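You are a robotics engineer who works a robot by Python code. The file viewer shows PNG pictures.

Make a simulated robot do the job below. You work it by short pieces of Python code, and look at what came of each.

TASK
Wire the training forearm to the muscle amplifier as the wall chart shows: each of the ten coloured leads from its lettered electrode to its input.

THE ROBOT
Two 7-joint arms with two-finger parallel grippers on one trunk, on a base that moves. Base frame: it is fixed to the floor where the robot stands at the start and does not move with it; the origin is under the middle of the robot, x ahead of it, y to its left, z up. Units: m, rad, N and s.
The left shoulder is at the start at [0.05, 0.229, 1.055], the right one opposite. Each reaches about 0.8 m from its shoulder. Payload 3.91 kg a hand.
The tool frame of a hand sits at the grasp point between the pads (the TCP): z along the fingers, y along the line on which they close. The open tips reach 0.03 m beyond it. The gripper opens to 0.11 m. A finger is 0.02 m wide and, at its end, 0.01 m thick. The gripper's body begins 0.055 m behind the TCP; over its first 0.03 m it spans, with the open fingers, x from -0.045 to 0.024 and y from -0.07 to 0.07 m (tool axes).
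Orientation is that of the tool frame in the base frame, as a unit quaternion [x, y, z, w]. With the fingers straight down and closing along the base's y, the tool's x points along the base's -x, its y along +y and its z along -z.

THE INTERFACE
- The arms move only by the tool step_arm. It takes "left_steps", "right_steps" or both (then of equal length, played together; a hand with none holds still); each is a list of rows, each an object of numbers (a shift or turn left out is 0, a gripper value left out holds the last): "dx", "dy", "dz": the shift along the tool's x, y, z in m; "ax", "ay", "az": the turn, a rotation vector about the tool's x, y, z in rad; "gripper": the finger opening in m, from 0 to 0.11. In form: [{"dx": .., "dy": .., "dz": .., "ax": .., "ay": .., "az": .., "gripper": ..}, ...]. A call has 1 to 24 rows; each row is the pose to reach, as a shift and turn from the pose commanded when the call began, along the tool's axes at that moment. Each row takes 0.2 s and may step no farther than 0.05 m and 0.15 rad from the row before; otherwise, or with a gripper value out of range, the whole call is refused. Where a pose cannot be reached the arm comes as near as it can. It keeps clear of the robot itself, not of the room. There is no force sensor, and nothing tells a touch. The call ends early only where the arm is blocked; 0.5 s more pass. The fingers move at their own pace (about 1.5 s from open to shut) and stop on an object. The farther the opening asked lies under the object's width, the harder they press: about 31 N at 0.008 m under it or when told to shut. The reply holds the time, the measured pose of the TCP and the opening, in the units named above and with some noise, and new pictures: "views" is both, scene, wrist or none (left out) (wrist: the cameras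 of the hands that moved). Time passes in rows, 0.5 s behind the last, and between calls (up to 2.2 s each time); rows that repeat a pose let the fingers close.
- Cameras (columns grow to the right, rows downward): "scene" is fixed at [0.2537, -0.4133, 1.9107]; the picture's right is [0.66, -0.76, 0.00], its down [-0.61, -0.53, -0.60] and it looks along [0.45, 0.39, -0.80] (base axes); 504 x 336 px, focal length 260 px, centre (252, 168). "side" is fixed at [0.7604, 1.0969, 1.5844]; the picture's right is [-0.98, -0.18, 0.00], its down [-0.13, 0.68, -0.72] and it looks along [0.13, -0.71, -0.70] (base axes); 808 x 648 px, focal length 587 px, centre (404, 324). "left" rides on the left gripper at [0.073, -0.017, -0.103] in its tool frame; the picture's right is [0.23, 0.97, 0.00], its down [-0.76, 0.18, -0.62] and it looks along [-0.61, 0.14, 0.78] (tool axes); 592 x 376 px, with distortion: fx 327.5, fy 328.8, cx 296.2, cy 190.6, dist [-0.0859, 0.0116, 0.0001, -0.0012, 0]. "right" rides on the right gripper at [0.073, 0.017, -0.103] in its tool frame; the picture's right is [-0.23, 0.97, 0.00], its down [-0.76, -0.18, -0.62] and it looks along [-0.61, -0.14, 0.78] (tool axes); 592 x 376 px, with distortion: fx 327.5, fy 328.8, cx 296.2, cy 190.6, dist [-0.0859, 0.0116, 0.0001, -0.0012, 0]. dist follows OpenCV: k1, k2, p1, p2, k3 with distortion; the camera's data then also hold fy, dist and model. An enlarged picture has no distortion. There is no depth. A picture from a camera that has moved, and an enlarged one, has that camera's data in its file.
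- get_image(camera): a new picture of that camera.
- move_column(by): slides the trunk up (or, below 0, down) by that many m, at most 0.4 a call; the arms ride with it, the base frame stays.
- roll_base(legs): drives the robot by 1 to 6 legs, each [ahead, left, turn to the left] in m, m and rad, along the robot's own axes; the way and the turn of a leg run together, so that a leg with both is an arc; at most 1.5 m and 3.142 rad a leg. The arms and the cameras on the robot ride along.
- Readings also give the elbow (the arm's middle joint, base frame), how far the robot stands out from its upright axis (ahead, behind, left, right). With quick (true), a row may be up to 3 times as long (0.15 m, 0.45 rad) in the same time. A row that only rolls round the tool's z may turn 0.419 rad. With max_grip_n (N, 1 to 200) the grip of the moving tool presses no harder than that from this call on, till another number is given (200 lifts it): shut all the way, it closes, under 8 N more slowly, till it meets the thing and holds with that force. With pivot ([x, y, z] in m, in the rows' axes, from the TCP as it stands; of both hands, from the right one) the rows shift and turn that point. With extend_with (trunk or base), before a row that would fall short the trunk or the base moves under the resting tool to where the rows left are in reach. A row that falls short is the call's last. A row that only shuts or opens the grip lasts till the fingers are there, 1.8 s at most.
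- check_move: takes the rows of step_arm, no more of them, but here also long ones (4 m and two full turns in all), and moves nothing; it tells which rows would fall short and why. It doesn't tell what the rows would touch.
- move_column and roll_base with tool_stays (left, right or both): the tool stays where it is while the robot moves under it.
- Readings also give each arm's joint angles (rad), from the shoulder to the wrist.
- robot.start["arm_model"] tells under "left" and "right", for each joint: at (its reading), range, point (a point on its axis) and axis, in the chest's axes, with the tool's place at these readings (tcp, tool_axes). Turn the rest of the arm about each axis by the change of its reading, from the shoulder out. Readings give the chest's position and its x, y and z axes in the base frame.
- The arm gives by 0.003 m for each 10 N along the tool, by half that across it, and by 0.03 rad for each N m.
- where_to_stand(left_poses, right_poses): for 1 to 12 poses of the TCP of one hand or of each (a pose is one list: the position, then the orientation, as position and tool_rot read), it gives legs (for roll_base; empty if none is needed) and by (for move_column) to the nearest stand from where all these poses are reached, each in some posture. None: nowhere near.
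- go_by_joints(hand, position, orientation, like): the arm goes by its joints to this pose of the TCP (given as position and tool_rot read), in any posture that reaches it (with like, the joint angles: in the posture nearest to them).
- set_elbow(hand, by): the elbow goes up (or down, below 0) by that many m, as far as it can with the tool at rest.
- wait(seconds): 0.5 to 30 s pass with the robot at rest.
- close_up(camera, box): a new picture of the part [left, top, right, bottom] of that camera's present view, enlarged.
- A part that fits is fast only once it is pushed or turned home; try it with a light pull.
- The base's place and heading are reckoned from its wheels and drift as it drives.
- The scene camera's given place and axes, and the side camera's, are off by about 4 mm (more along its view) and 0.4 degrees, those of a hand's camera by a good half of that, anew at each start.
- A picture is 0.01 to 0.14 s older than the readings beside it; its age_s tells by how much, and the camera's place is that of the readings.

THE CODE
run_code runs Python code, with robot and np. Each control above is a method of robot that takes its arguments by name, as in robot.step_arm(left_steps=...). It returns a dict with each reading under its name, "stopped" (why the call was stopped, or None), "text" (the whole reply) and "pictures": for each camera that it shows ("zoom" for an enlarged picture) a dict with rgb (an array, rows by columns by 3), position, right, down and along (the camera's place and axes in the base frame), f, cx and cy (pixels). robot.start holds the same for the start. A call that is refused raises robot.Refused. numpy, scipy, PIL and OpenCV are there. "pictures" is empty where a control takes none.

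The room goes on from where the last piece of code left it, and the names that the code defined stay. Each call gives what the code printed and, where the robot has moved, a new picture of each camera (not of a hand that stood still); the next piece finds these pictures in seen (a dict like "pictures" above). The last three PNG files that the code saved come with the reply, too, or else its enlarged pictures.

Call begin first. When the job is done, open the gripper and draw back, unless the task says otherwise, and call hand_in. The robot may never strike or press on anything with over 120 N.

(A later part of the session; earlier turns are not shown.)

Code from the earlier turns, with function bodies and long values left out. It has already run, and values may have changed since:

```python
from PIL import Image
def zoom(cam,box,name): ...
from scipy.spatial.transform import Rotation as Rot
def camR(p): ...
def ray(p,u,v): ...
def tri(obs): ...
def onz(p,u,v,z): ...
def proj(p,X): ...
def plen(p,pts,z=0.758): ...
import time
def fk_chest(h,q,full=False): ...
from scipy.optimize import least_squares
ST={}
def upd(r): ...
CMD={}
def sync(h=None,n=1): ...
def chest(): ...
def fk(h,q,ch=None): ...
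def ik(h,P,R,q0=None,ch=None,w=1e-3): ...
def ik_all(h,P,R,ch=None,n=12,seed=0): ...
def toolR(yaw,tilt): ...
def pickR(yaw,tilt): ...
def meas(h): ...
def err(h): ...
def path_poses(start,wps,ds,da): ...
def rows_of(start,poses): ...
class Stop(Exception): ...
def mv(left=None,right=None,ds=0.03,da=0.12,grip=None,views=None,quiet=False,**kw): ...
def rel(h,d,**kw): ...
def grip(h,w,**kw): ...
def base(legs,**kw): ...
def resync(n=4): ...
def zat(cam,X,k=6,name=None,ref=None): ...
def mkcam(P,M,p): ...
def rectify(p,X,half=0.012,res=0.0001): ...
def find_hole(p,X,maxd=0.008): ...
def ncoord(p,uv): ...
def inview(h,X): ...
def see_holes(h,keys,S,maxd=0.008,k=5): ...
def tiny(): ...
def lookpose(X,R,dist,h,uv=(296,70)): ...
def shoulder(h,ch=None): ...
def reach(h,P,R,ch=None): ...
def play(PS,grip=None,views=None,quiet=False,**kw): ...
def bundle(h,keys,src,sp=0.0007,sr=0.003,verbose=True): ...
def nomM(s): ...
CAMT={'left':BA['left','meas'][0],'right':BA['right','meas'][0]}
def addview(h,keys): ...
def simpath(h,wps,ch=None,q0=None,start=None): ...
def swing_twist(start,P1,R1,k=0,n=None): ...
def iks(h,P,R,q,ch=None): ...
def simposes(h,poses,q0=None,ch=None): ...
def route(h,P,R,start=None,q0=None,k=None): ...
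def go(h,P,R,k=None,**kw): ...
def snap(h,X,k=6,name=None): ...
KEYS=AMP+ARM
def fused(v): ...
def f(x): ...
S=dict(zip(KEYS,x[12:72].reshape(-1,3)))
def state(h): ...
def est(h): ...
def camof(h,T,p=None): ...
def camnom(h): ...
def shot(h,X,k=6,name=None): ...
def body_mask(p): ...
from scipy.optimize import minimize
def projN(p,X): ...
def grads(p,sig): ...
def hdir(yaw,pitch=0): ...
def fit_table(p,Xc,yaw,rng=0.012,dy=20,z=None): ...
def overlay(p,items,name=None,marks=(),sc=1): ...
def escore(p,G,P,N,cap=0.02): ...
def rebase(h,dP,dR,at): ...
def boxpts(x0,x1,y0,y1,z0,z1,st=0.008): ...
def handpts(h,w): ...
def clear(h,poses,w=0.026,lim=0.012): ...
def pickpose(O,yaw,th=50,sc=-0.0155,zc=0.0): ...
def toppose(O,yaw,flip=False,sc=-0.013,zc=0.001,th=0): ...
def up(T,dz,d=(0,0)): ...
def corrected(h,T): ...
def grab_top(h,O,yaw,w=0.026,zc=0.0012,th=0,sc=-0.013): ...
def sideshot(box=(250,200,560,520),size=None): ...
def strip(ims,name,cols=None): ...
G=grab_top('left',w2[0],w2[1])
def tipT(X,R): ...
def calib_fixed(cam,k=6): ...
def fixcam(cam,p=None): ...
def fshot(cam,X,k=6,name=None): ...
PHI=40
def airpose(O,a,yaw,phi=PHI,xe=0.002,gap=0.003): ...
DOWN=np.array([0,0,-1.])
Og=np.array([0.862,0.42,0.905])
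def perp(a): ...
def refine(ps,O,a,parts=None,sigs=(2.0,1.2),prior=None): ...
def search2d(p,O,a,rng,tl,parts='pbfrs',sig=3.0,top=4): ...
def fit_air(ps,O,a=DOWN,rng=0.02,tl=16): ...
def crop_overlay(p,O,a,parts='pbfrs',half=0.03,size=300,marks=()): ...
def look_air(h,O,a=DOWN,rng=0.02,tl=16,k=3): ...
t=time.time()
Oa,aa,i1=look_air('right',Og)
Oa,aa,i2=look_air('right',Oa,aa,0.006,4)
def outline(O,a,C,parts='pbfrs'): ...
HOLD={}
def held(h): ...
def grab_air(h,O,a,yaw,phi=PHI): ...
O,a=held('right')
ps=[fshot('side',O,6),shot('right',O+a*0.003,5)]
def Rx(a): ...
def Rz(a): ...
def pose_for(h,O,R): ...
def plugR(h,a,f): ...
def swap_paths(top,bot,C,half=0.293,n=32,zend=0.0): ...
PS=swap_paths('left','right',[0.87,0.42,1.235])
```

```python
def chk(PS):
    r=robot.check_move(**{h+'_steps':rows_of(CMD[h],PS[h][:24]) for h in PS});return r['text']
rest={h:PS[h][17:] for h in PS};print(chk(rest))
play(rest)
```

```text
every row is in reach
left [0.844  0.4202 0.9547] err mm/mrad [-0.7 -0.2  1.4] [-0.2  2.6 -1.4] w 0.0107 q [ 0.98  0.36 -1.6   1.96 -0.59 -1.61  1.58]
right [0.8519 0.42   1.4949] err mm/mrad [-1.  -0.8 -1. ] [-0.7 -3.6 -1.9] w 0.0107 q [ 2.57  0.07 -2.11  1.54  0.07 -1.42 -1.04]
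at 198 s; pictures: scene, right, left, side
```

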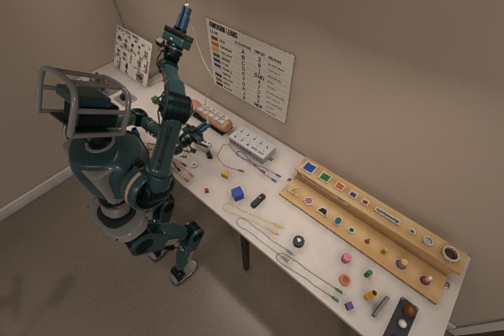

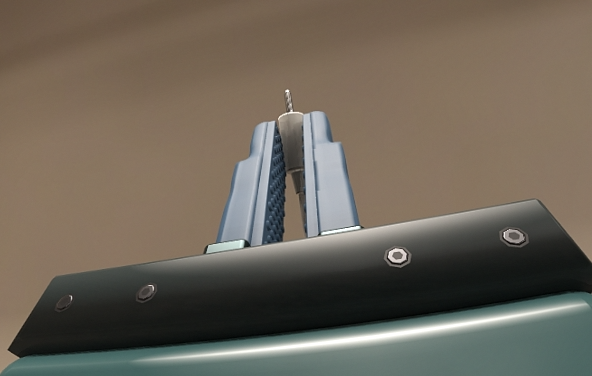

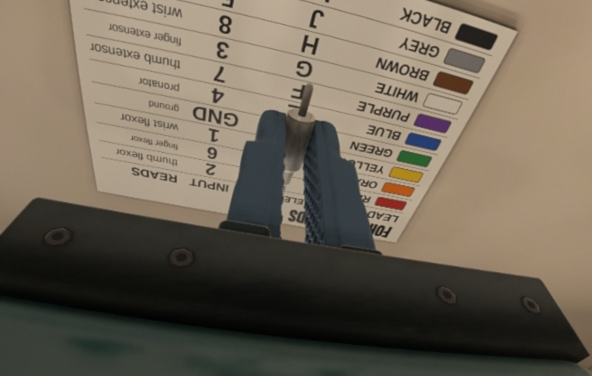

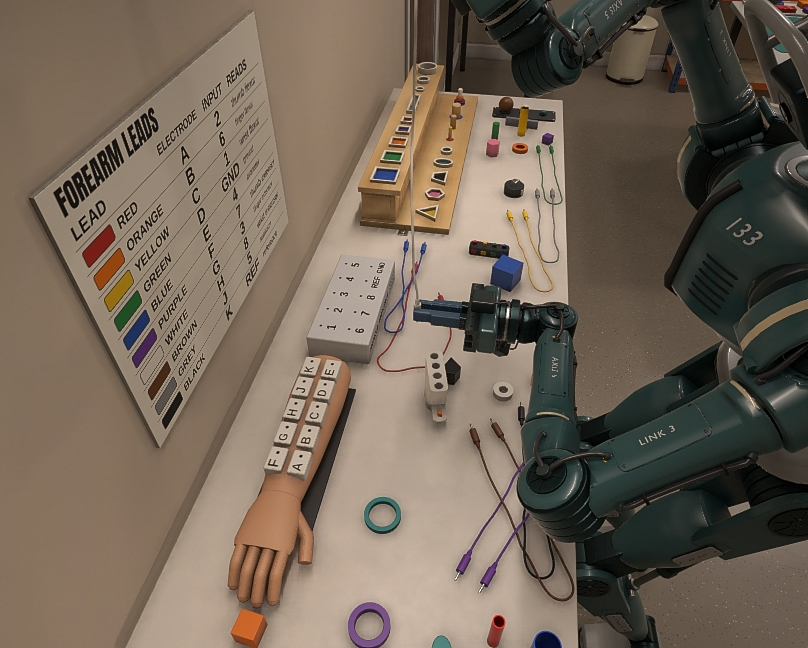

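```python
LOO=0.6184
def release_bottom(top,bot,yaw=0):
    Ot=held(top)[0];Ob=held(bot)[0];rel(top,[0,0,(LOO-0.006)-(Ot[2]-Ob[2])],ds=0.012,quiet=True)
    grip(bot,0.04,quiet=True);HOLD.pop(bot);Og=held(top)[0]-[0,0,LOO]
    P,R=CMD[bot];mv(**{bot:(P-R[:,2]*0.035,R)},ds=0.02,quiet=True)
    T=airpose(Og,DOWN,yaw);go(bot,T[0]-hdir(yaw)*0.045+[0,0,0.012],T[1],grip={bot:0.045},quiet=True);upd(robot.wait(seconds=1.5));return Og
Og=release_bottom('right','left')
Oa,aa,i1=look_air('left',Og);upd(robot.wait(seconds=0.6));Oa,aa,i2=look_air('left',Oa,aa,0.006,4);strip(i1+i2,'a.png')
```

```text
air [0.8922 0.4122 0.9476] [ 0.045 -0.157 -0.987] score 0.44 gap 0.003
air [0.8923 0.4129 0.9494] [ 0.056 -0.228 -0.972] score 0.45 gap 0.005
at 205 s; pictures: scene, right, left, side, a.png
```

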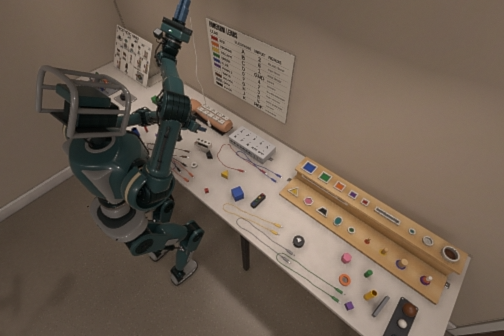

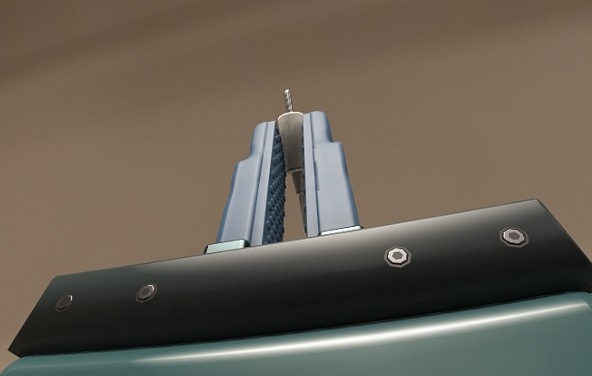

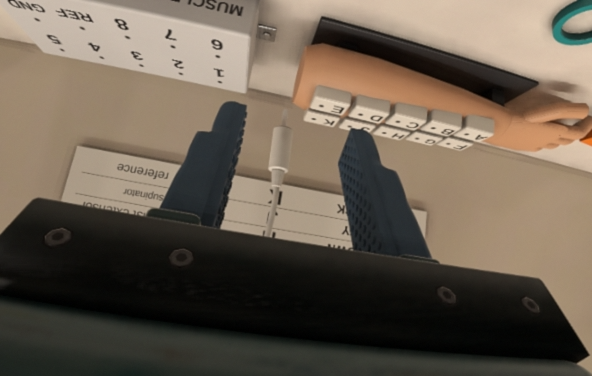

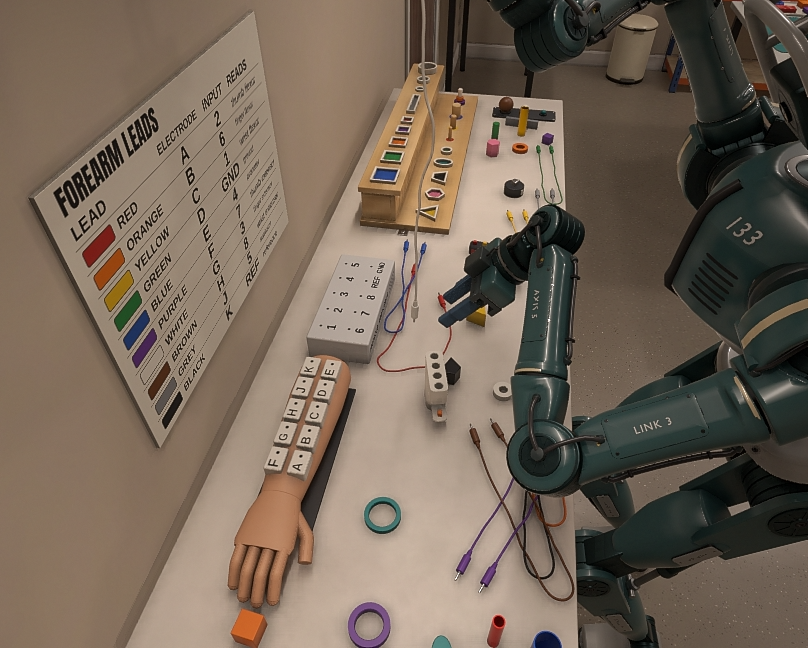

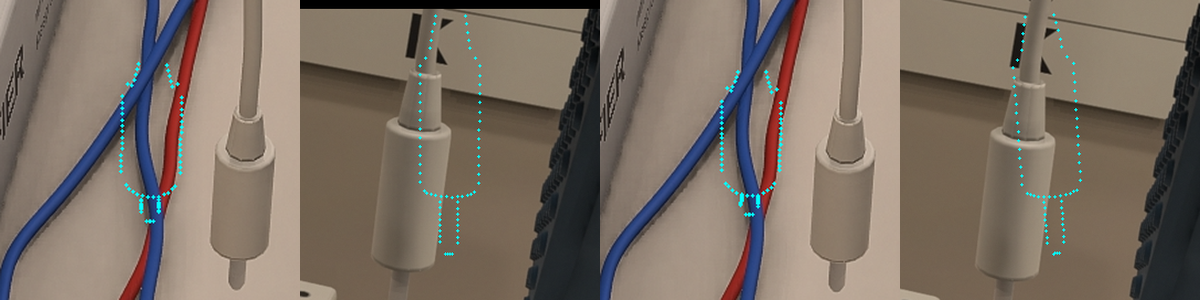

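```python
def fit_air(ps,O,a=DOWN,rng=0.02,tl=12):
    "ps=[side, wrist]"
    Gs=[grads(p,2.5) for p in ps];best=(-1,)
    for s0,C,b in search2d(ps[1],O,a,rng,tl,top=3):
        v=C-ps[1]['position'];v/=np.linalg.norm(v);m=v-b*(v@b);m/=np.linalg.norm(m);u1,u2=perp(v)
        for t in np.radians(np.arange(-tl,tl+.1,4)):
            bb=b*np.cos(t)+m*np.sin(t);off=np.array([v*d+u1*i+u2*j for d in np.arange(-rng*1.3,rng*1.3,0.0007) for i in(-8e-4,0,8e-4) for j in(-8e-4,0,8e-4)]);sc_=0
            for p,G in zip(ps,Gs):
                P,N=outline(C+bb*0.013,bb,p['position']);sc_=sc_+escore(p,G,P[None]+off[:,None],N[None],0.008)
            i=sc_.argmax()
            if sc_[i]>best[0]:best=(sc_[i],C+off[i]+bb*0.013,bb)
    O,a,s_=refine(ps,best[1],best[2],sigs=(3,2,1.2));return O,a,s_,round(float(best[0]/2),2)
Oa,aa,i1=look_air('left',Og);upd(robot.wait(seconds=0.6));Oa,aa,i2=look_air('left',Oa,aa,0.006,4);strip(i1+i2,'a.png')
```

```text
air [0.8735 0.4176 0.9384] [ 0.051 -0.039 -0.998] score 0.68 gap 0.81
air [0.8735 0.4176 0.9384] [ 0.051 -0.038 -0.998] score 0.67 gap 0.84
at 206 s; pictures: scene, side, a.png
```

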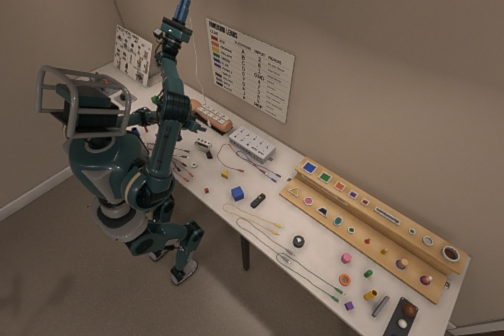

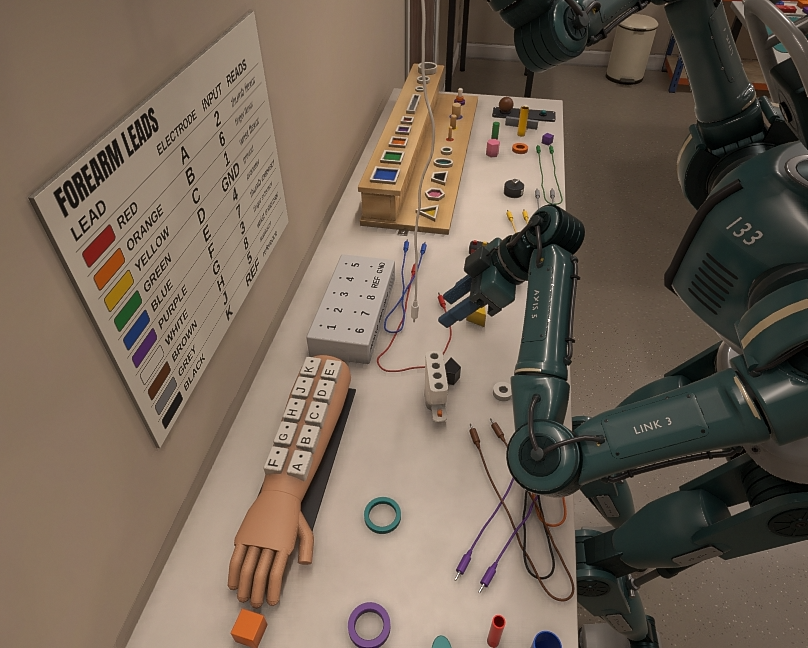

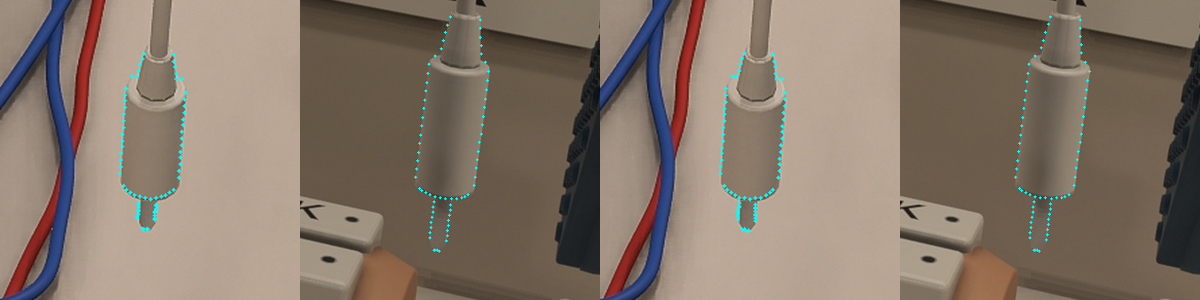

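```python
def measure_held(h,side=True,size=300,wa=1.0):
    O,a=held(h);P,R=est(h);pw=shot(h,O+a*0.004,5)
    ps=[fshot('side',O,6),pw] if side else [pw];parts=['pfs','pfB'] if side else ['pfB'];v=O-pw['position'];v/=np.linalg.norm(v)
    def prior(Oo,b): return wa*0.01*(np.linalg.norm(b-a)/0.02)**2+0.01*(np.linalg.norm(Oo-O)/0.003)**2+(0 if side else 0.05*((Oo-O)@v/0.0003)**2)
    O2,a2,s_=refine(ps,O,a,parts,sigs=(5,2.5,1.3),prior=prior)
    o,b=R.T@(O2-P),R.T@a2;print(h,'held',(o*1000).round(1),b.round(3),'moved',((O2+a2*.014-O-a*.014)*1000).round(1),'score',round(s_,2));HOLD[h]=(o,b)
    return [crop_overlay(p,O2+a2*0.008,a2,'',0.018,size) if 0 else crop2(p,O2,a2,pt,size) for p,pt in zip(ps,parts)]
def crop2(p,O,a,parts,size=300,half=0.018,marks=(),at=None):
    sc=2;im=overlay(p,[(O,a,parts)] if parts else [],marks=marks,sc=sc);c=(projN(p,O+a*0.002 if at is None else at)+.5)*sc;r=sc*half*p['f']/((O-p['position'])@camR(p)[:,2])
    im=im.crop([int(c[0]-r),int(c[1]-r),int(c[0]+r),int(c[1]+r)]).resize((size,size),Image.LANCZOS)
    return im.rotate(180) if 'h' in p else im
grab_air('left',Oa,aa,0)
ims=measure_held('left',size=400)
strip(ims,'a.png')
```

```text
clear {}
before closing [ 7.8 -0.  36.2] [ 0.64  -0.002  0.768]
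width 0.0105
left held [ 8.   0.  36.8] [ 0.643 -0.01   0.766] moved [ 0.2 -0.1 -0.6] score 0.54
at 209 s; pictures: scene, left, side, a.png
```

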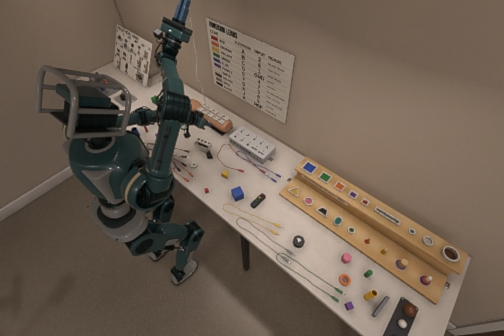

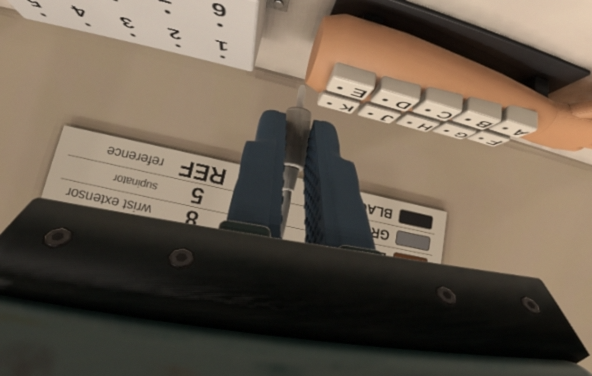

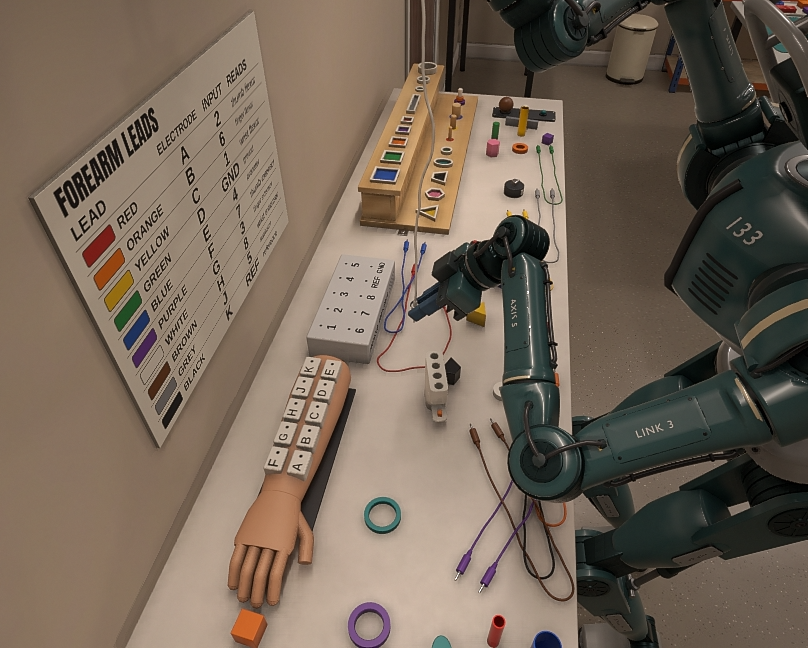

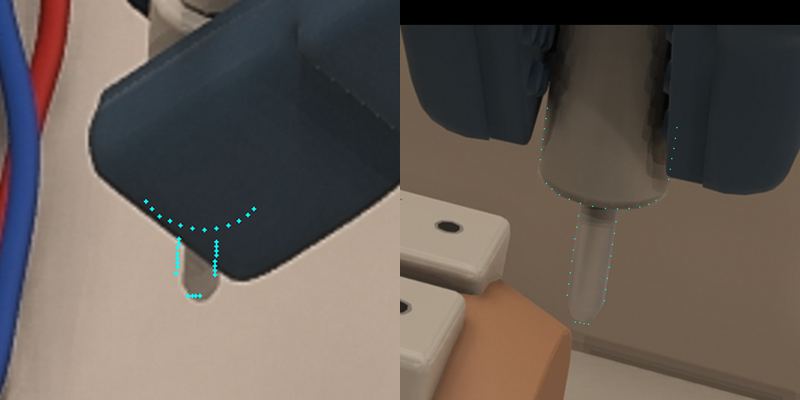

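```python
def arch_paths(top,bot,Otop1,Obot1,ytop=0,ybot=0,n=36,bulge=0.12):
    sg=1 if top=='right' else -1;Ot,at=held(top);Ob,ab=held(bot);PS={top:[],bot:[]};Otop1=np.array(Otop1,float);Obot1=np.array(Obot1,float)
    Ot=CMD[top][0]+CMD[top][1]@HOLD[top][0];Ob=CMD[bot][0]+CMD[bot][1]@HOLD[bot][0];Rb0=CMD[bot][1];Rb1=plugR(bot,DOWN,hdir(ybot));rv=Rot.from_matrix(Rb1@Rb0.T).as_rotvec()
    for i in range(1,n+1):
        t=i/n;a=Rx(sg*180*t)@np.array([0,0,1.]);O=Ot+(Otop1-Ot)*t+np.array([0,-sg*bulge*np.sin(np.pi*t),0])
        PS[top].append(pose_for(top,O,plugR(top,a,Rz(ytop*t*t)@[1,0,0])));PS[bot].append(pose_for(bot,Ob+(Obot1-Ob)*t,Rot.from_rotvec(rv*t).as_matrix()@Rb0))
    return PS
def rear(h,T): return T[0]+T[1]@(HOLD[h][0]-HOLD[h][1]*0.036)
def span(PS): return np.array([np.linalg.norm(rear('left',a)-rear('right',b)) for a,b in zip(PS['left'],PS['right'])])
PS=arch_paths('right','left',[0.97,0.25,1.02],[0.97,0.60,1.02],20,0)
print(span(PS).round(2)[::4]);print(chk(PS))
for h in PS:print(simposes(h,PS[h]))
play({h:PS[h][:24] for h in PS});im=sideshot((200,0,620,450),size=(404,324))
play({h:PS[h][24:] for h in PS});upd(robot.wait(seconds=1.0));im.save('a.png')
```

```text
[0.53 0.47 0.43 0.4  0.38 0.37 0.36 0.35 0.35]
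every row is in reach
(array([ 0.9885,  0.2853, -0.4052,  1.6321,  0.6011, -1.7224,  0.1815]), np.float64(0.0), np.float64(0.016666194103852196))
(array([ 1.5733,  0.7555, -1.3806,  1.6886,  1.0321, -1.3435,  0.9384]), np.float64(0.26035671345350586), np.float64(0.00018900381115736188))
right [0.9186 0.2307 1.2165] err mm/mrad [0.3 0.4 0.9] [ 2.8  4.5 -0.5] w 0.0106 q [ 2.27  0.29 -1.99  1.53  1.16 -1.76  0.53]
left [0.9203 0.5396 1.0255] err mm/mrad [-1.3  1.4  1.1] [ 3.  -4.5 -1.7] w 0.0105 q [ 1.1   0.5  -0.86  1.83  0.62 -1.69  0.88]
right [0.953  0.2438 1.0531] err mm/mrad [-0.1 -0.1 -0.1] [ 0.9 -0.8  3.8] w 0.0106 q [ 1.82  0.73 -1.72  1.64  1.35 -0.99  0.66]
left [0.9525 0.5998 1.0534] err mm/mrad [0.8 0.5 0.5] [-6.2 -2.4  1. ] w 0.0105 q [ 1.16  0.58 -0.78  1.7   0.72 -1.64  0.7 ]
at 218 s; pictures: scene, right, left, side, a.png
```

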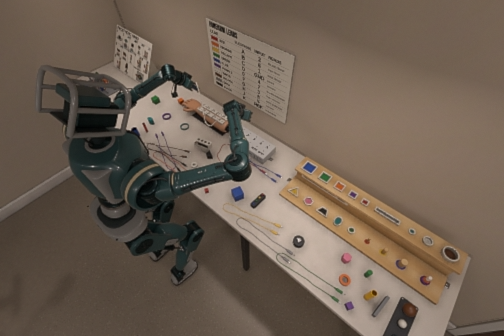

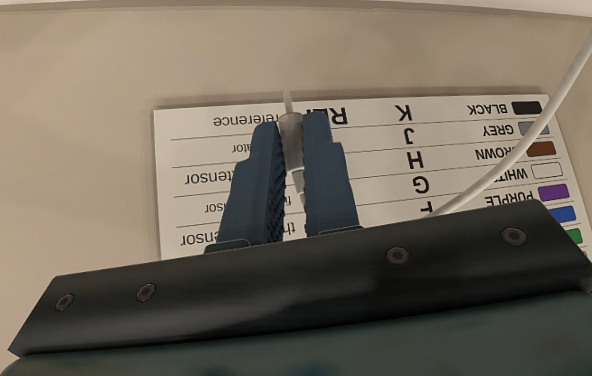

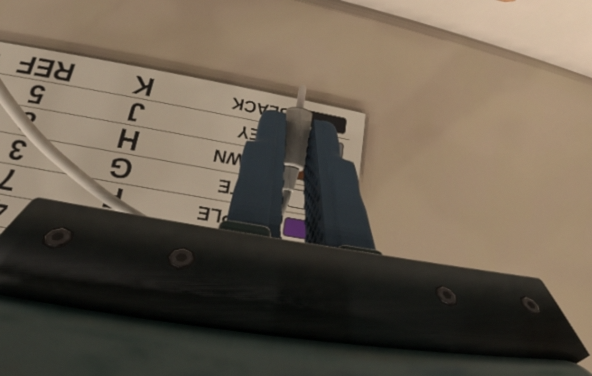

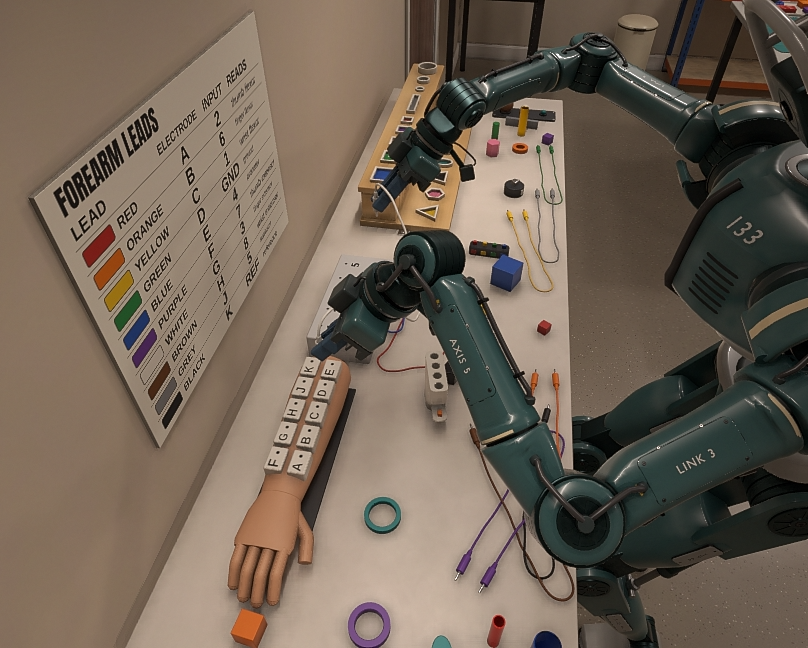

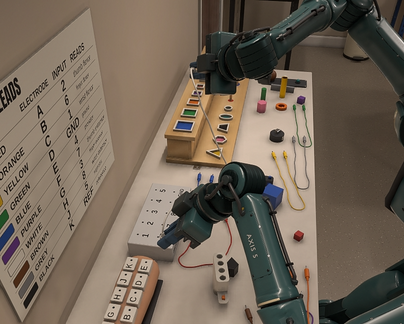

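```python
def hidden(P,C,T,w=0.0112):
    Pt=(P-T[0])@T[1];Ct=(C-T[0])@T[1];d=Ct-Pt;d/=np.linalg.norm(d,axis=1,keepdims=True)
    X=Pt[:,None]+d[:,None]*np.arange(0.0005,0.16,0.0005)[None,:,None];x,y,z=X[...,0],np.abs(X[...,1]),X[...,2];m=0.0006
    a=(np.abs(x)<0.0103+m)&(y>w/2+0.0003)&(y<w/2+0.010+m)&(z<0.03+m)&(z>-0.06)
    b=(np.abs(x)<0.013)&(y>w/2+0.0003)&(y<w/2+0.017)&(z<0.002)&(z>-0.06)
    c=(x>-0.027)&(x<0.024)&(y<0.07)&(z<-0.055)&(z>-0.09)
    return (a|b|c).any(1)
_outline=outline
def outline(O,a,C,parts='pbfrs'):
    if isinstance(parts,tuple):
        P,N=_outline(O,a,C,parts[0]);return P[parts[1]],N[parts[1]]
    return _outline(O,a,C,parts)
def vis_parts(p,O,a,T,parts):
    P,N=_outline(O,a,p['position'],parts);idx=np.where(~(hidden(P,p['position'],T)|hidden(P+N*0.0007,p['position'],T)))[0];return (parts,idx)
def measure_held(h,side=True,size=300,extra=None):
    O,a=held(h);P,R=est(h);pw=shot(h,O+a*0.004,5)
    ps=[pw]+([fshot('side',O,6)] if side else [])+([extra] if extra else []);v=O-pw['position'];v/=np.linalg.norm(v)
    parts=[vis_parts(p,O,a,(P,R),'pfB' if p is pw else 'pbfs') for p in ps];keep=[i for i,pt in enumerate(parts) if len(pt[1])>=8];ps=[ps[i] for i in keep];parts=[parts[i] for i in keep]
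    def prior(Oo,b): return 0.01*(np.linalg.norm(b-a)/0.02)**2+0.01*(np.linalg.norm(Oo-O)/0.003)**2+(0 if len(ps)>1 else 0.05*((Oo-O)@v/0.0003)**2)
    O2,a2,s_=refine(ps,O,a,parts,sigs=(5,2.5,1.3),prior=prior)
    o,b=R.T@(O2-P),R.T@a2;print(h,'held',(o*1000).round(1),b.round(3),'tip moved',((O2+a2*.014-O-a*.014)*1000).round(1),'score',round(s_,2),[len(pt[1]) for pt in parts]);HOLD[h]=(o,b)
    return [crop2(p,O2,a2,pt,size) for p,pt in zip(ps,parts)]
def plugto(h,O,yaw,a=DOWN): return pose_for(h,O,plugR(h,a,hdir(yaw)))
mv(left=plugto('left',[0.96,0.62,0.97],35),right=plugto('right',[0.96,0.22,0.97],30));upd(robot.wait(seconds=0.5))
ims=measure_held('left')+measure_held('right');strip(ims,'a.png')
```

```text
left [0.9457 0.6098 1.0034] err mm/mrad [-0.8  0.8  0.2] [-1.3  1.9  5.6] w 0.0105 q [ 1.12  0.45 -0.9   1.61  0.4  -1.89  1.24]
right [0.9443 0.2109 1.0031] err mm/mrad [-0.6 -0.6  0.5] [-2.7 -0.  -4.1] w 0.0106 q [ 1.71  0.85 -1.74  1.67  1.42 -0.84  0.37]
left held [ 8.2  0.  35.5] [ 0.651 -0.007  0.759] tip moved [-1.  -0.6  0.9] score 0.68 [34, 33]
right held [ 6.8  0.  35.8] [ 0.636 -0.005  0.771] tip moved [-0.3 -0.2  1.3] score 0.62 [35, 51]
at 220 s; pictures: scene, right, left, side, a.png
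```

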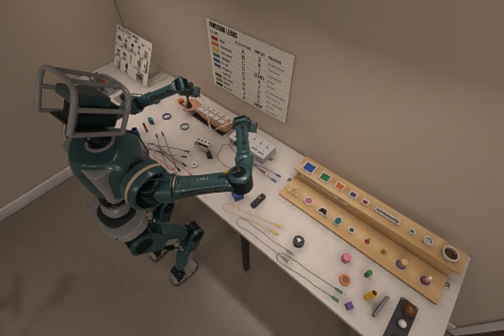

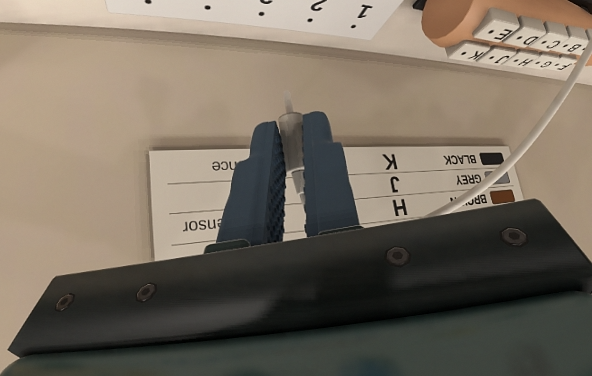

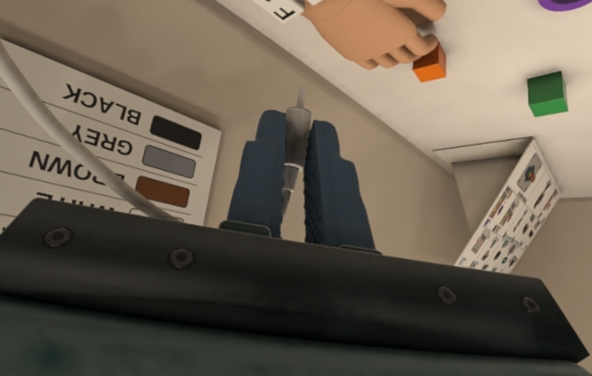

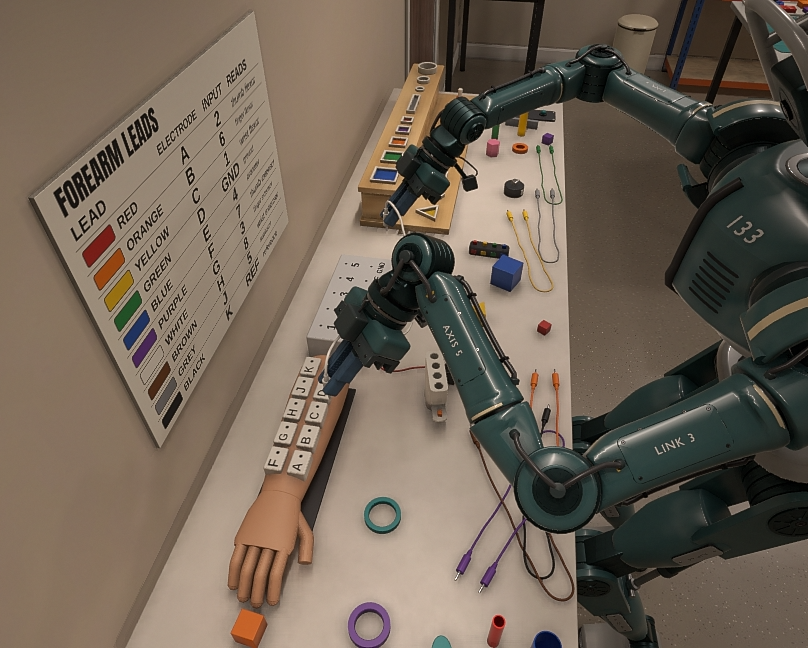

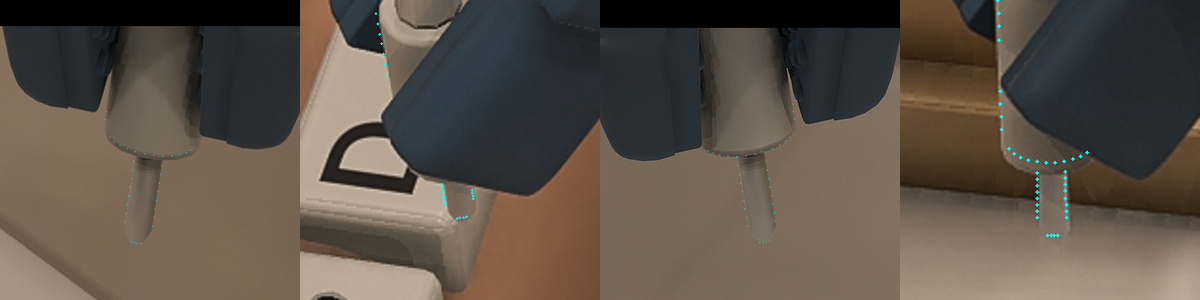

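```python
L1,R1=plugto('left',[1.11,0.58,0.98],0),plugto('right',[1.11,0.28,0.98],10)
L2,R2=plugto('left',[1.112,0.58,0.885],0),plugto('right',[1.112,0.28,0.86],10)
print(reach('left',*L2),reach('right',*R2),reach('left',*L1),reach('right',*R1),clear('left',[L1,L2],0.012),clear('right',[R1,R2],0.012))
mv(left=plugto('left',[0.98,0.60,1.02],0),right=plugto('right',[0.98,0.26,1.02],10),quiet=True)
mv(left=L1,right=R1,quiet=True);upd(robot.wait(seconds=1))
mv(left=L2,right=R2,ds=0.02)
zoom('scene',[190,90,290,170],'a.png');
```

```text
0.5757282888343807 0.5907564643433133 0.568638852752848 0.5803440554102434 {} {}
left [1.0951 0.5799 0.9173] err mm/mrad [-1.8  0.4 -1.2] [-2.7 -1.6  7.9] w 0.0105 q [ 1.18  0.24 -0.9   0.82  0.59 -1.04  0.48]
right [1.0947 0.2769 0.8919] err mm/mrad [-0.8 -0.5 -0.1] [ 1.6 -0.5  2.3] w 0.0106 q [ 1.43  0.17 -1.69  0.65  1.32 -0.73  0.45]
at 227 s; pictures: scene, right, left, side, a.png
```

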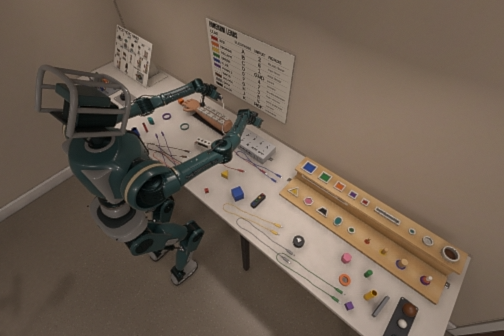

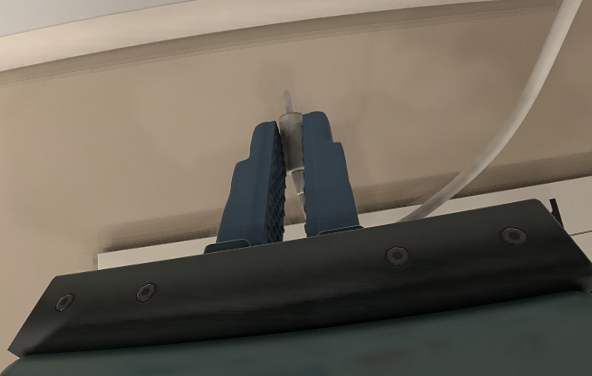

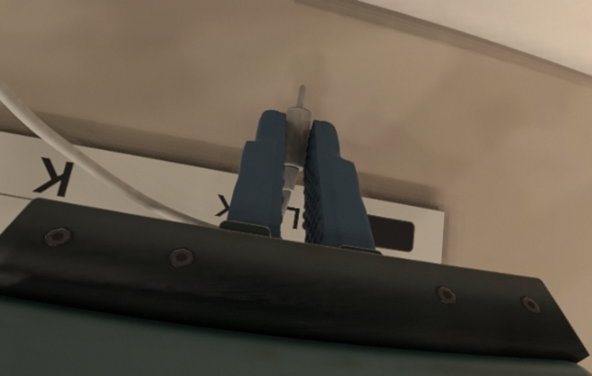

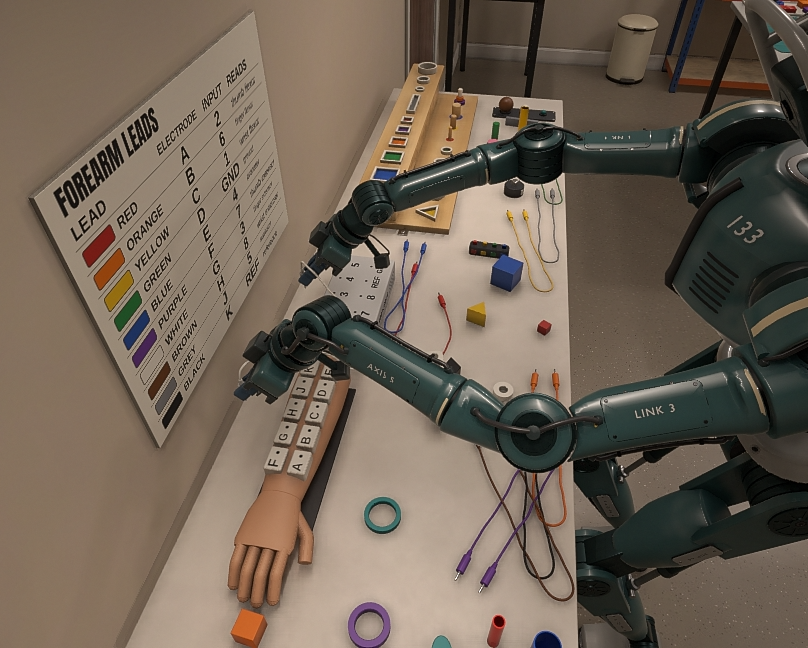

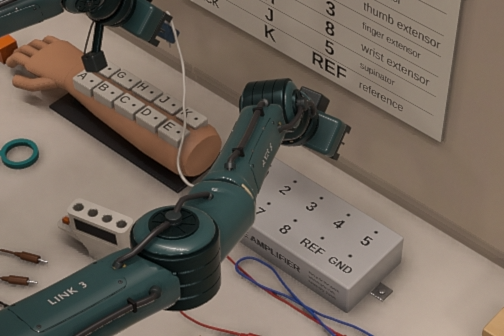

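```python
def scshot(box=(185,85,295,170),size=None):
    im=Image.fromarray(robot.close_up(camera='scene',box=list(box))['pictures']['zoom']['rgb']);return im.resize(size,Image.LANCZOS) if size else im
mv(left=plugto('left',[1.05,0.60,0.98],0),right=plugto('right',[1.06,0.25,0.98],10),quiet=True);upd(robot.wait(seconds=1));ims=[scshot((170,50,320,170)),sideshot((220,170,460,430),(419,336))]
mv(left=plugto('left',[1.05,0.60,0.98],35),right=plugto('right',[1.06,0.25,0.98],-35));upd(robot.wait(seconds=1));ims+=[scshot((170,50,320,170)),sideshot((220,170,460,430),(419,336))]
strip(ims,'a.png',2)
```

```text
left [1.0362 0.5902 1.0123] err mm/mrad [-1.8 -0.3 -0.9] [ 2.6 -1.5 -1.8] w 0.0105 q [ 1.28  0.22 -0.91  1.08  0.33 -1.66  1.11]
right [1.0456 0.26   1.0119] err mm/mrad [ 0.3 -0.3  0. ] [-3.5  3.1  2.2] w 0.0106 q [ 1.72  0.13 -1.82  0.86  1.15 -1.35  1.42]
at 234 s; pictures: scene, right, left, side, a.png
```

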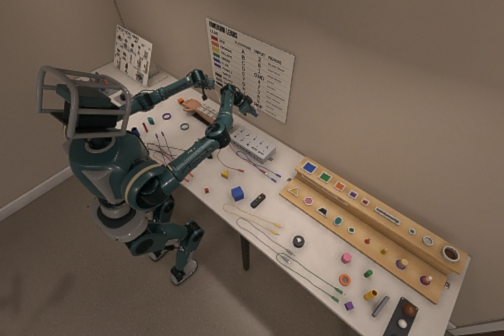

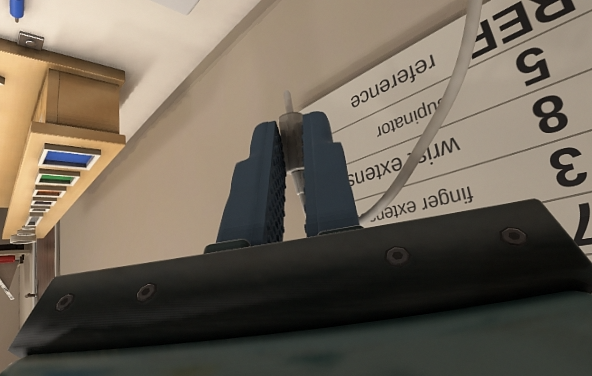

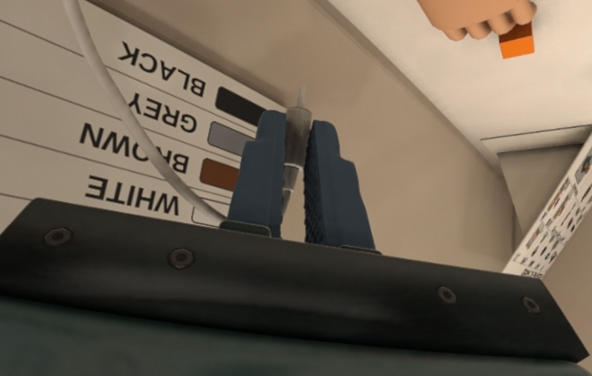

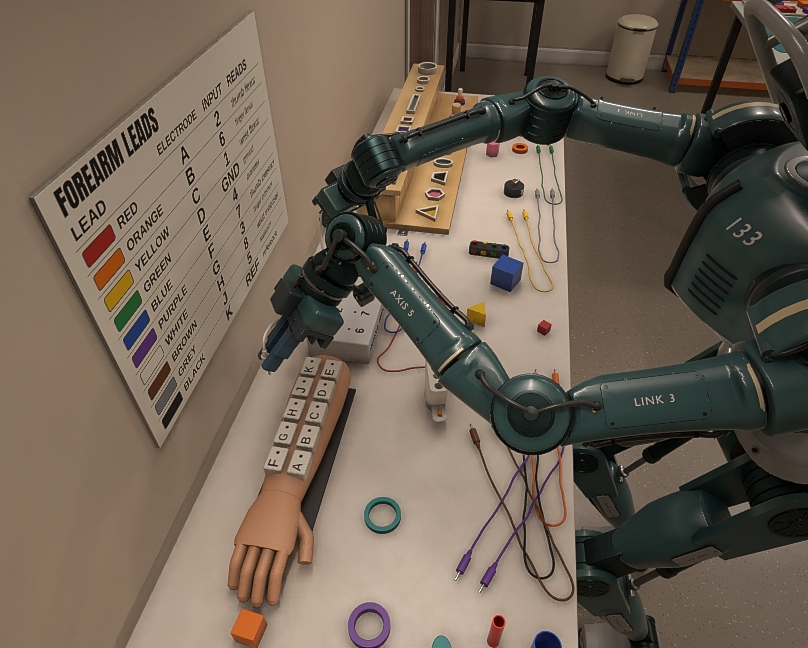

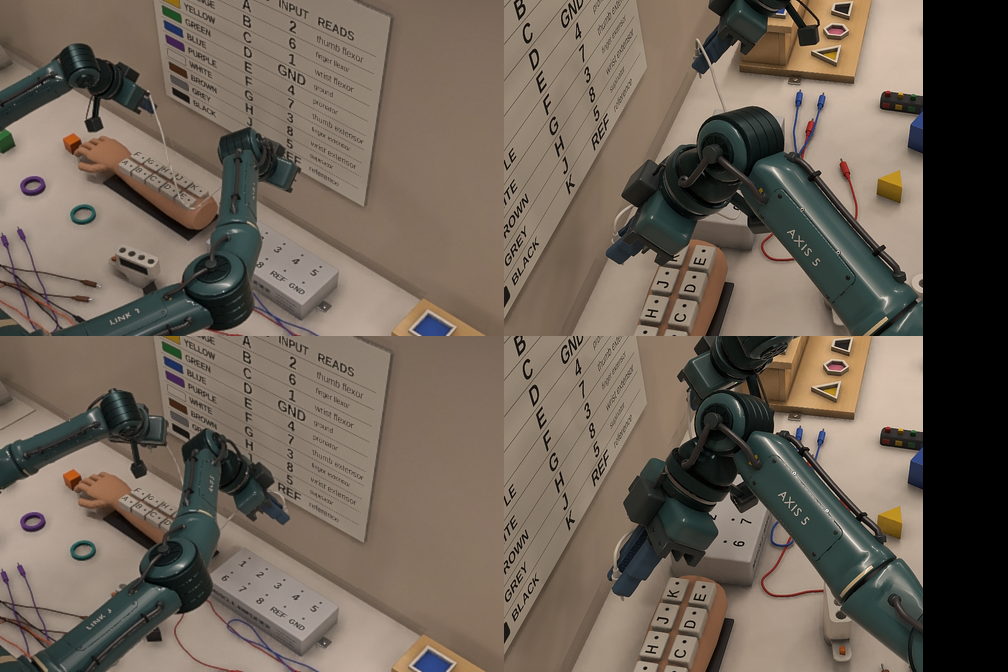

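```python
FREE=set(KEYS);LOC={}
_est=est
def est(h):
    c=LOC.get(h)
    return c[1] if c and c[0]==ST['time_s'] else _est(h)
def localize(h,keys=None,maxd=0.004,nmax=6,near=None,verbose=True):
    LOC.pop(h,None);P,R=est(h);C=camnom(h)['position'];w=ST[h+'_width']
    ks=[k for k in (keys or KEYS) if k in FREE and inview(h,S[k]) and np.linalg.norm(S[k]-C)<0.33 and not hidden(S[k]+np.array([[0,.003,0],[0,-.003,0],[.003,0,0],[-.003,0,0]]),C,(P,R),w).any()]
    ks.sort(key=lambda k:np.linalg.norm(S[k]-(C if near is None else near)));obs={}
    for k in ks:
        p=shot(h,S[k],5);uv=find_hole(p,S[k],maxd)
        if uv is not None:obs[k]=(uv-[p['cx'],p['cy']])/p['f']
        if len(obs)>=nmax:break
    if not obs:
        print('no holes seen');return 0
    t,M=CAMT[h];X=np.array([S[k] for k in obs]);n=np.array(list(obs.values()))
    def f(x):
        Rr=Rot.from_rotvec(x[3:]).as_matrix()@R;c=(X-P-x[:3]-Rr@t)@(Rr@M);return np.r_[((c[:,:2]/c[:,2:]-n)/0.0003).ravel(),x[:3]/0.0005,x[3:]/0.0012]
    s=least_squares(f,np.zeros(6),loss='soft_l1',f_scale=2,x_scale=0.001);x=s.x;LOC[h]=(ST['time_s'],(P+x[:3],Rot.from_rotvec(x[3:]).as_matrix()@R))
    if verbose:print(h,'loc',list(obs),(x*1000).round(1),'res',np.abs(s.fun[:-6]).max().round(1))
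    return len(obs)
def tipoff(h,k):
    O,a=held(h);return (O+a*0.014-S[k])*1000
def hover(h,k,yaw,hz=0.004):
    T=plugto(h,S[k]+[0,0,0.014+hz],yaw);print('clear',{a:b for a,b in clear(h,[plugto(h,S[k],yaw)],0.012).items() if a[0] not in('tip',)},round(reach(h,*T),3))
    mv(**{h:up(T,0.025)},ds=0.025,quiet=True);mv(**{h:corrected(h,T)},ds=0.008,quiet=True)
def look_ins(h,k,side=False,size=350):
    O,a=held(h);ps=[shot(h,S[k]+[0,0,0.006],5)]+([fshot('side',S[k],6)] if side else [])
    return [crop2(p,O,a,vis_parts(p,O,a,est(h),'pf'),size,0.016,[S[k]],S[k]+[0,0,0.006]) for p in ps]
mv(left=plugto('left',[1.04,0.60,0.95],28),right=plugto('right',[1.03,0.27,1.13],10),quiet=True)
hover('left','G',28);localize('left',near=S['G']);ims=measure_held('left');print(tipoff('left','G'))
strip(look_ins('left','G',True,450),'a.png')
```

```text
clear {} 0.535
left loc ['G', 'B', 'H', 'F', 'A'] [-0.4 -0.4  0.8  0.   0.3  0.9] res 0.5
left held [ 8.1  0.1 35.9] [0.653 0.002 0.757] tip moved [ 0.2  0.3 -0.2] score 0.71 [33, 18]
[-0.1106 -0.396   4.5124]
at 238 s; pictures: scene, right, left, side, a.png
```

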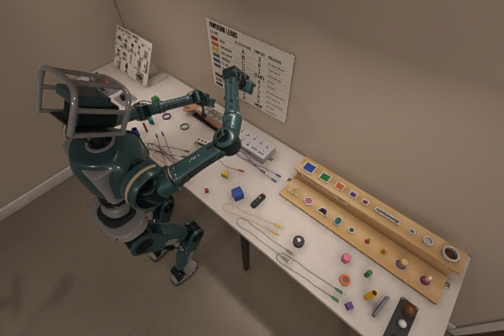

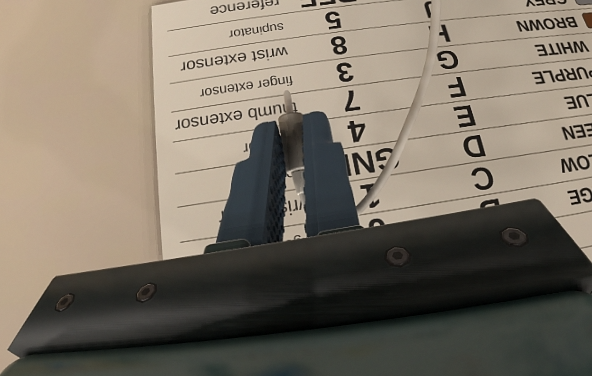

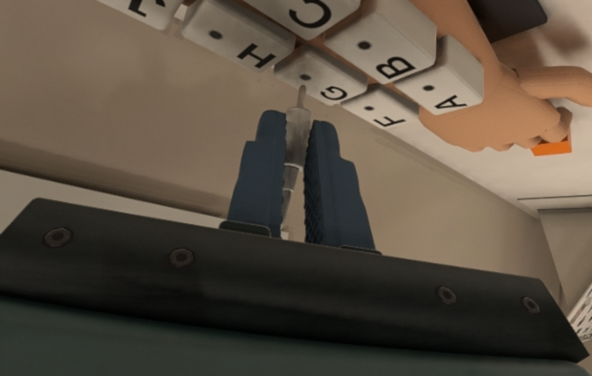

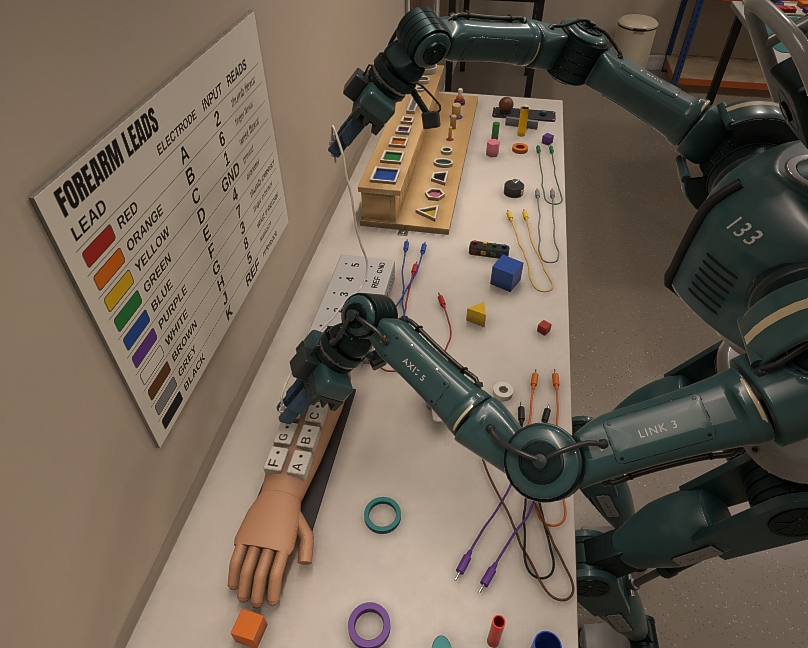

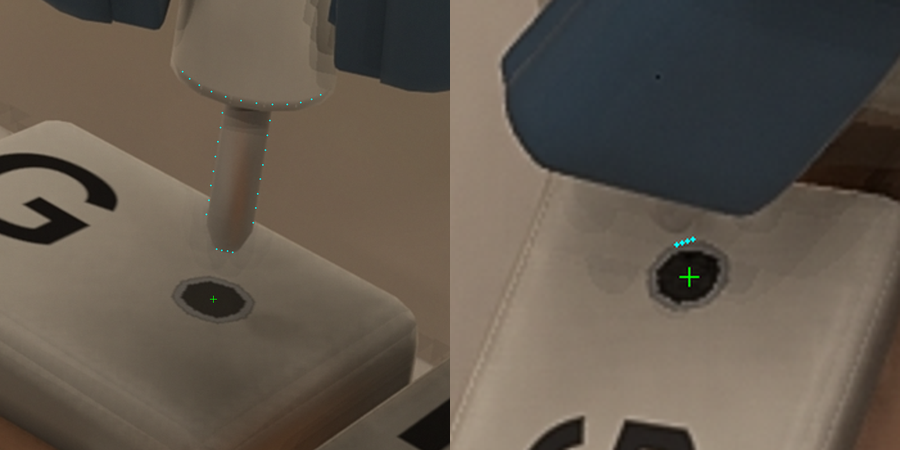

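```python
d=tipoff('left','G')/1000;rel('left',[-d[0],-d[1],-0.002],quiet=True);localize('left',near=S['G']);d=tipoff('left','G');print(d)
i1=look_ins('left','G')
rel('left',[0,0,-(d[2]+3)/1000],ds=0.002);localize('left',near=S['G']);print(tipoff('left','G'))
strip(i1+look_ins('left','G'),'a.png')
```

```text
left loc ['G', 'B', 'H', 'F', 'A'] [-0.1 -0.1 -0.1  0.   0.1  0.2] res 0.8
[-0.0709 -0.1991  2.8899]
left [1.0284 0.5898 0.8853] err mm/mrad [-1.2  1.2 -0.2] [-3.8  0.2 -0.8] w 0.0105 q [ 1.06  0.29 -0.98  1.13  0.3  -1.4   1.14]
left loc ['B', 'H', 'F', 'A'] [-0.5 -0.   0.5  0.8 -0.   0.4] res 0.4
[ 0.0138  0.0388 -2.5923]
at 240 s; pictures: scene, left, side, a.png
```

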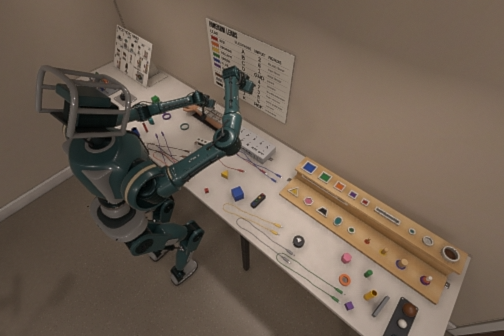

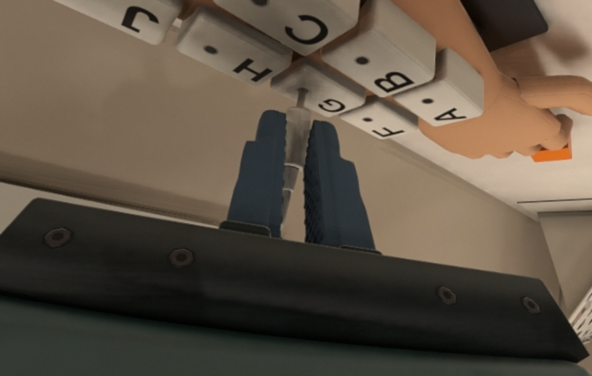

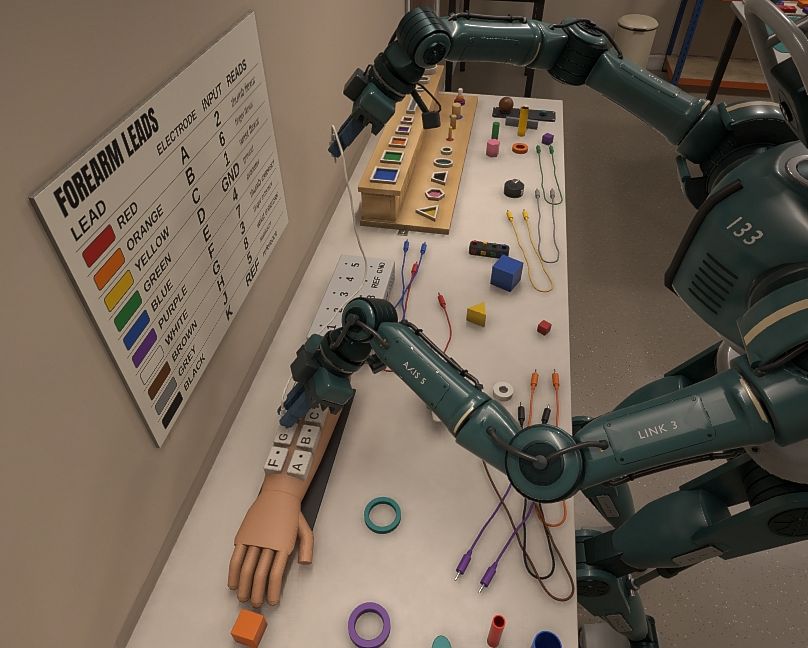

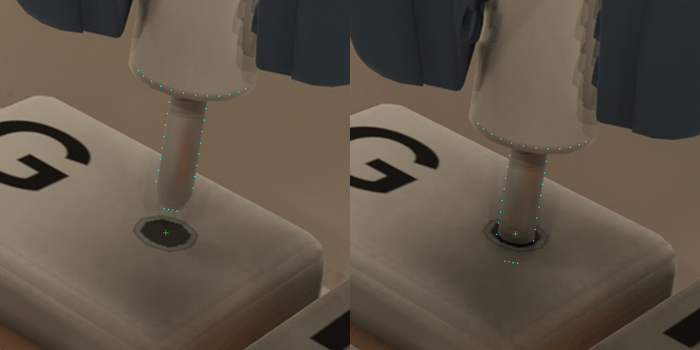

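```python
ims=[];tot=2.6
for dz in(4,4,3,2):
    rel('left',[0,0,-dz/1000],ds=0.002,quiet=True);tot+=dz;localize('left',near=S['G'],verbose=False);print(tot,tipoff('left','G'),err('left')[1]);ims+=look_ins('left','G',size=300)
strip(ims,'a.png')
```

```text
6.6 [-0.027   0.0232 -4.4097] [-0.0585 -7.3221 -0.4116]
10.6 [ 0.0096  0.0661 -7.6678] [ 1.8204 -4.2097 -1.8315]
13.6 [ 0.0117  0.0412 -8.9448] [ 1.7633 -6.8779  0.2616]
15.6 [ 0.0136  0.038  -9.5646] [  3.497  -11.0279  -1.4609]
at 242 s; pictures: scene, left, side, a.png
```

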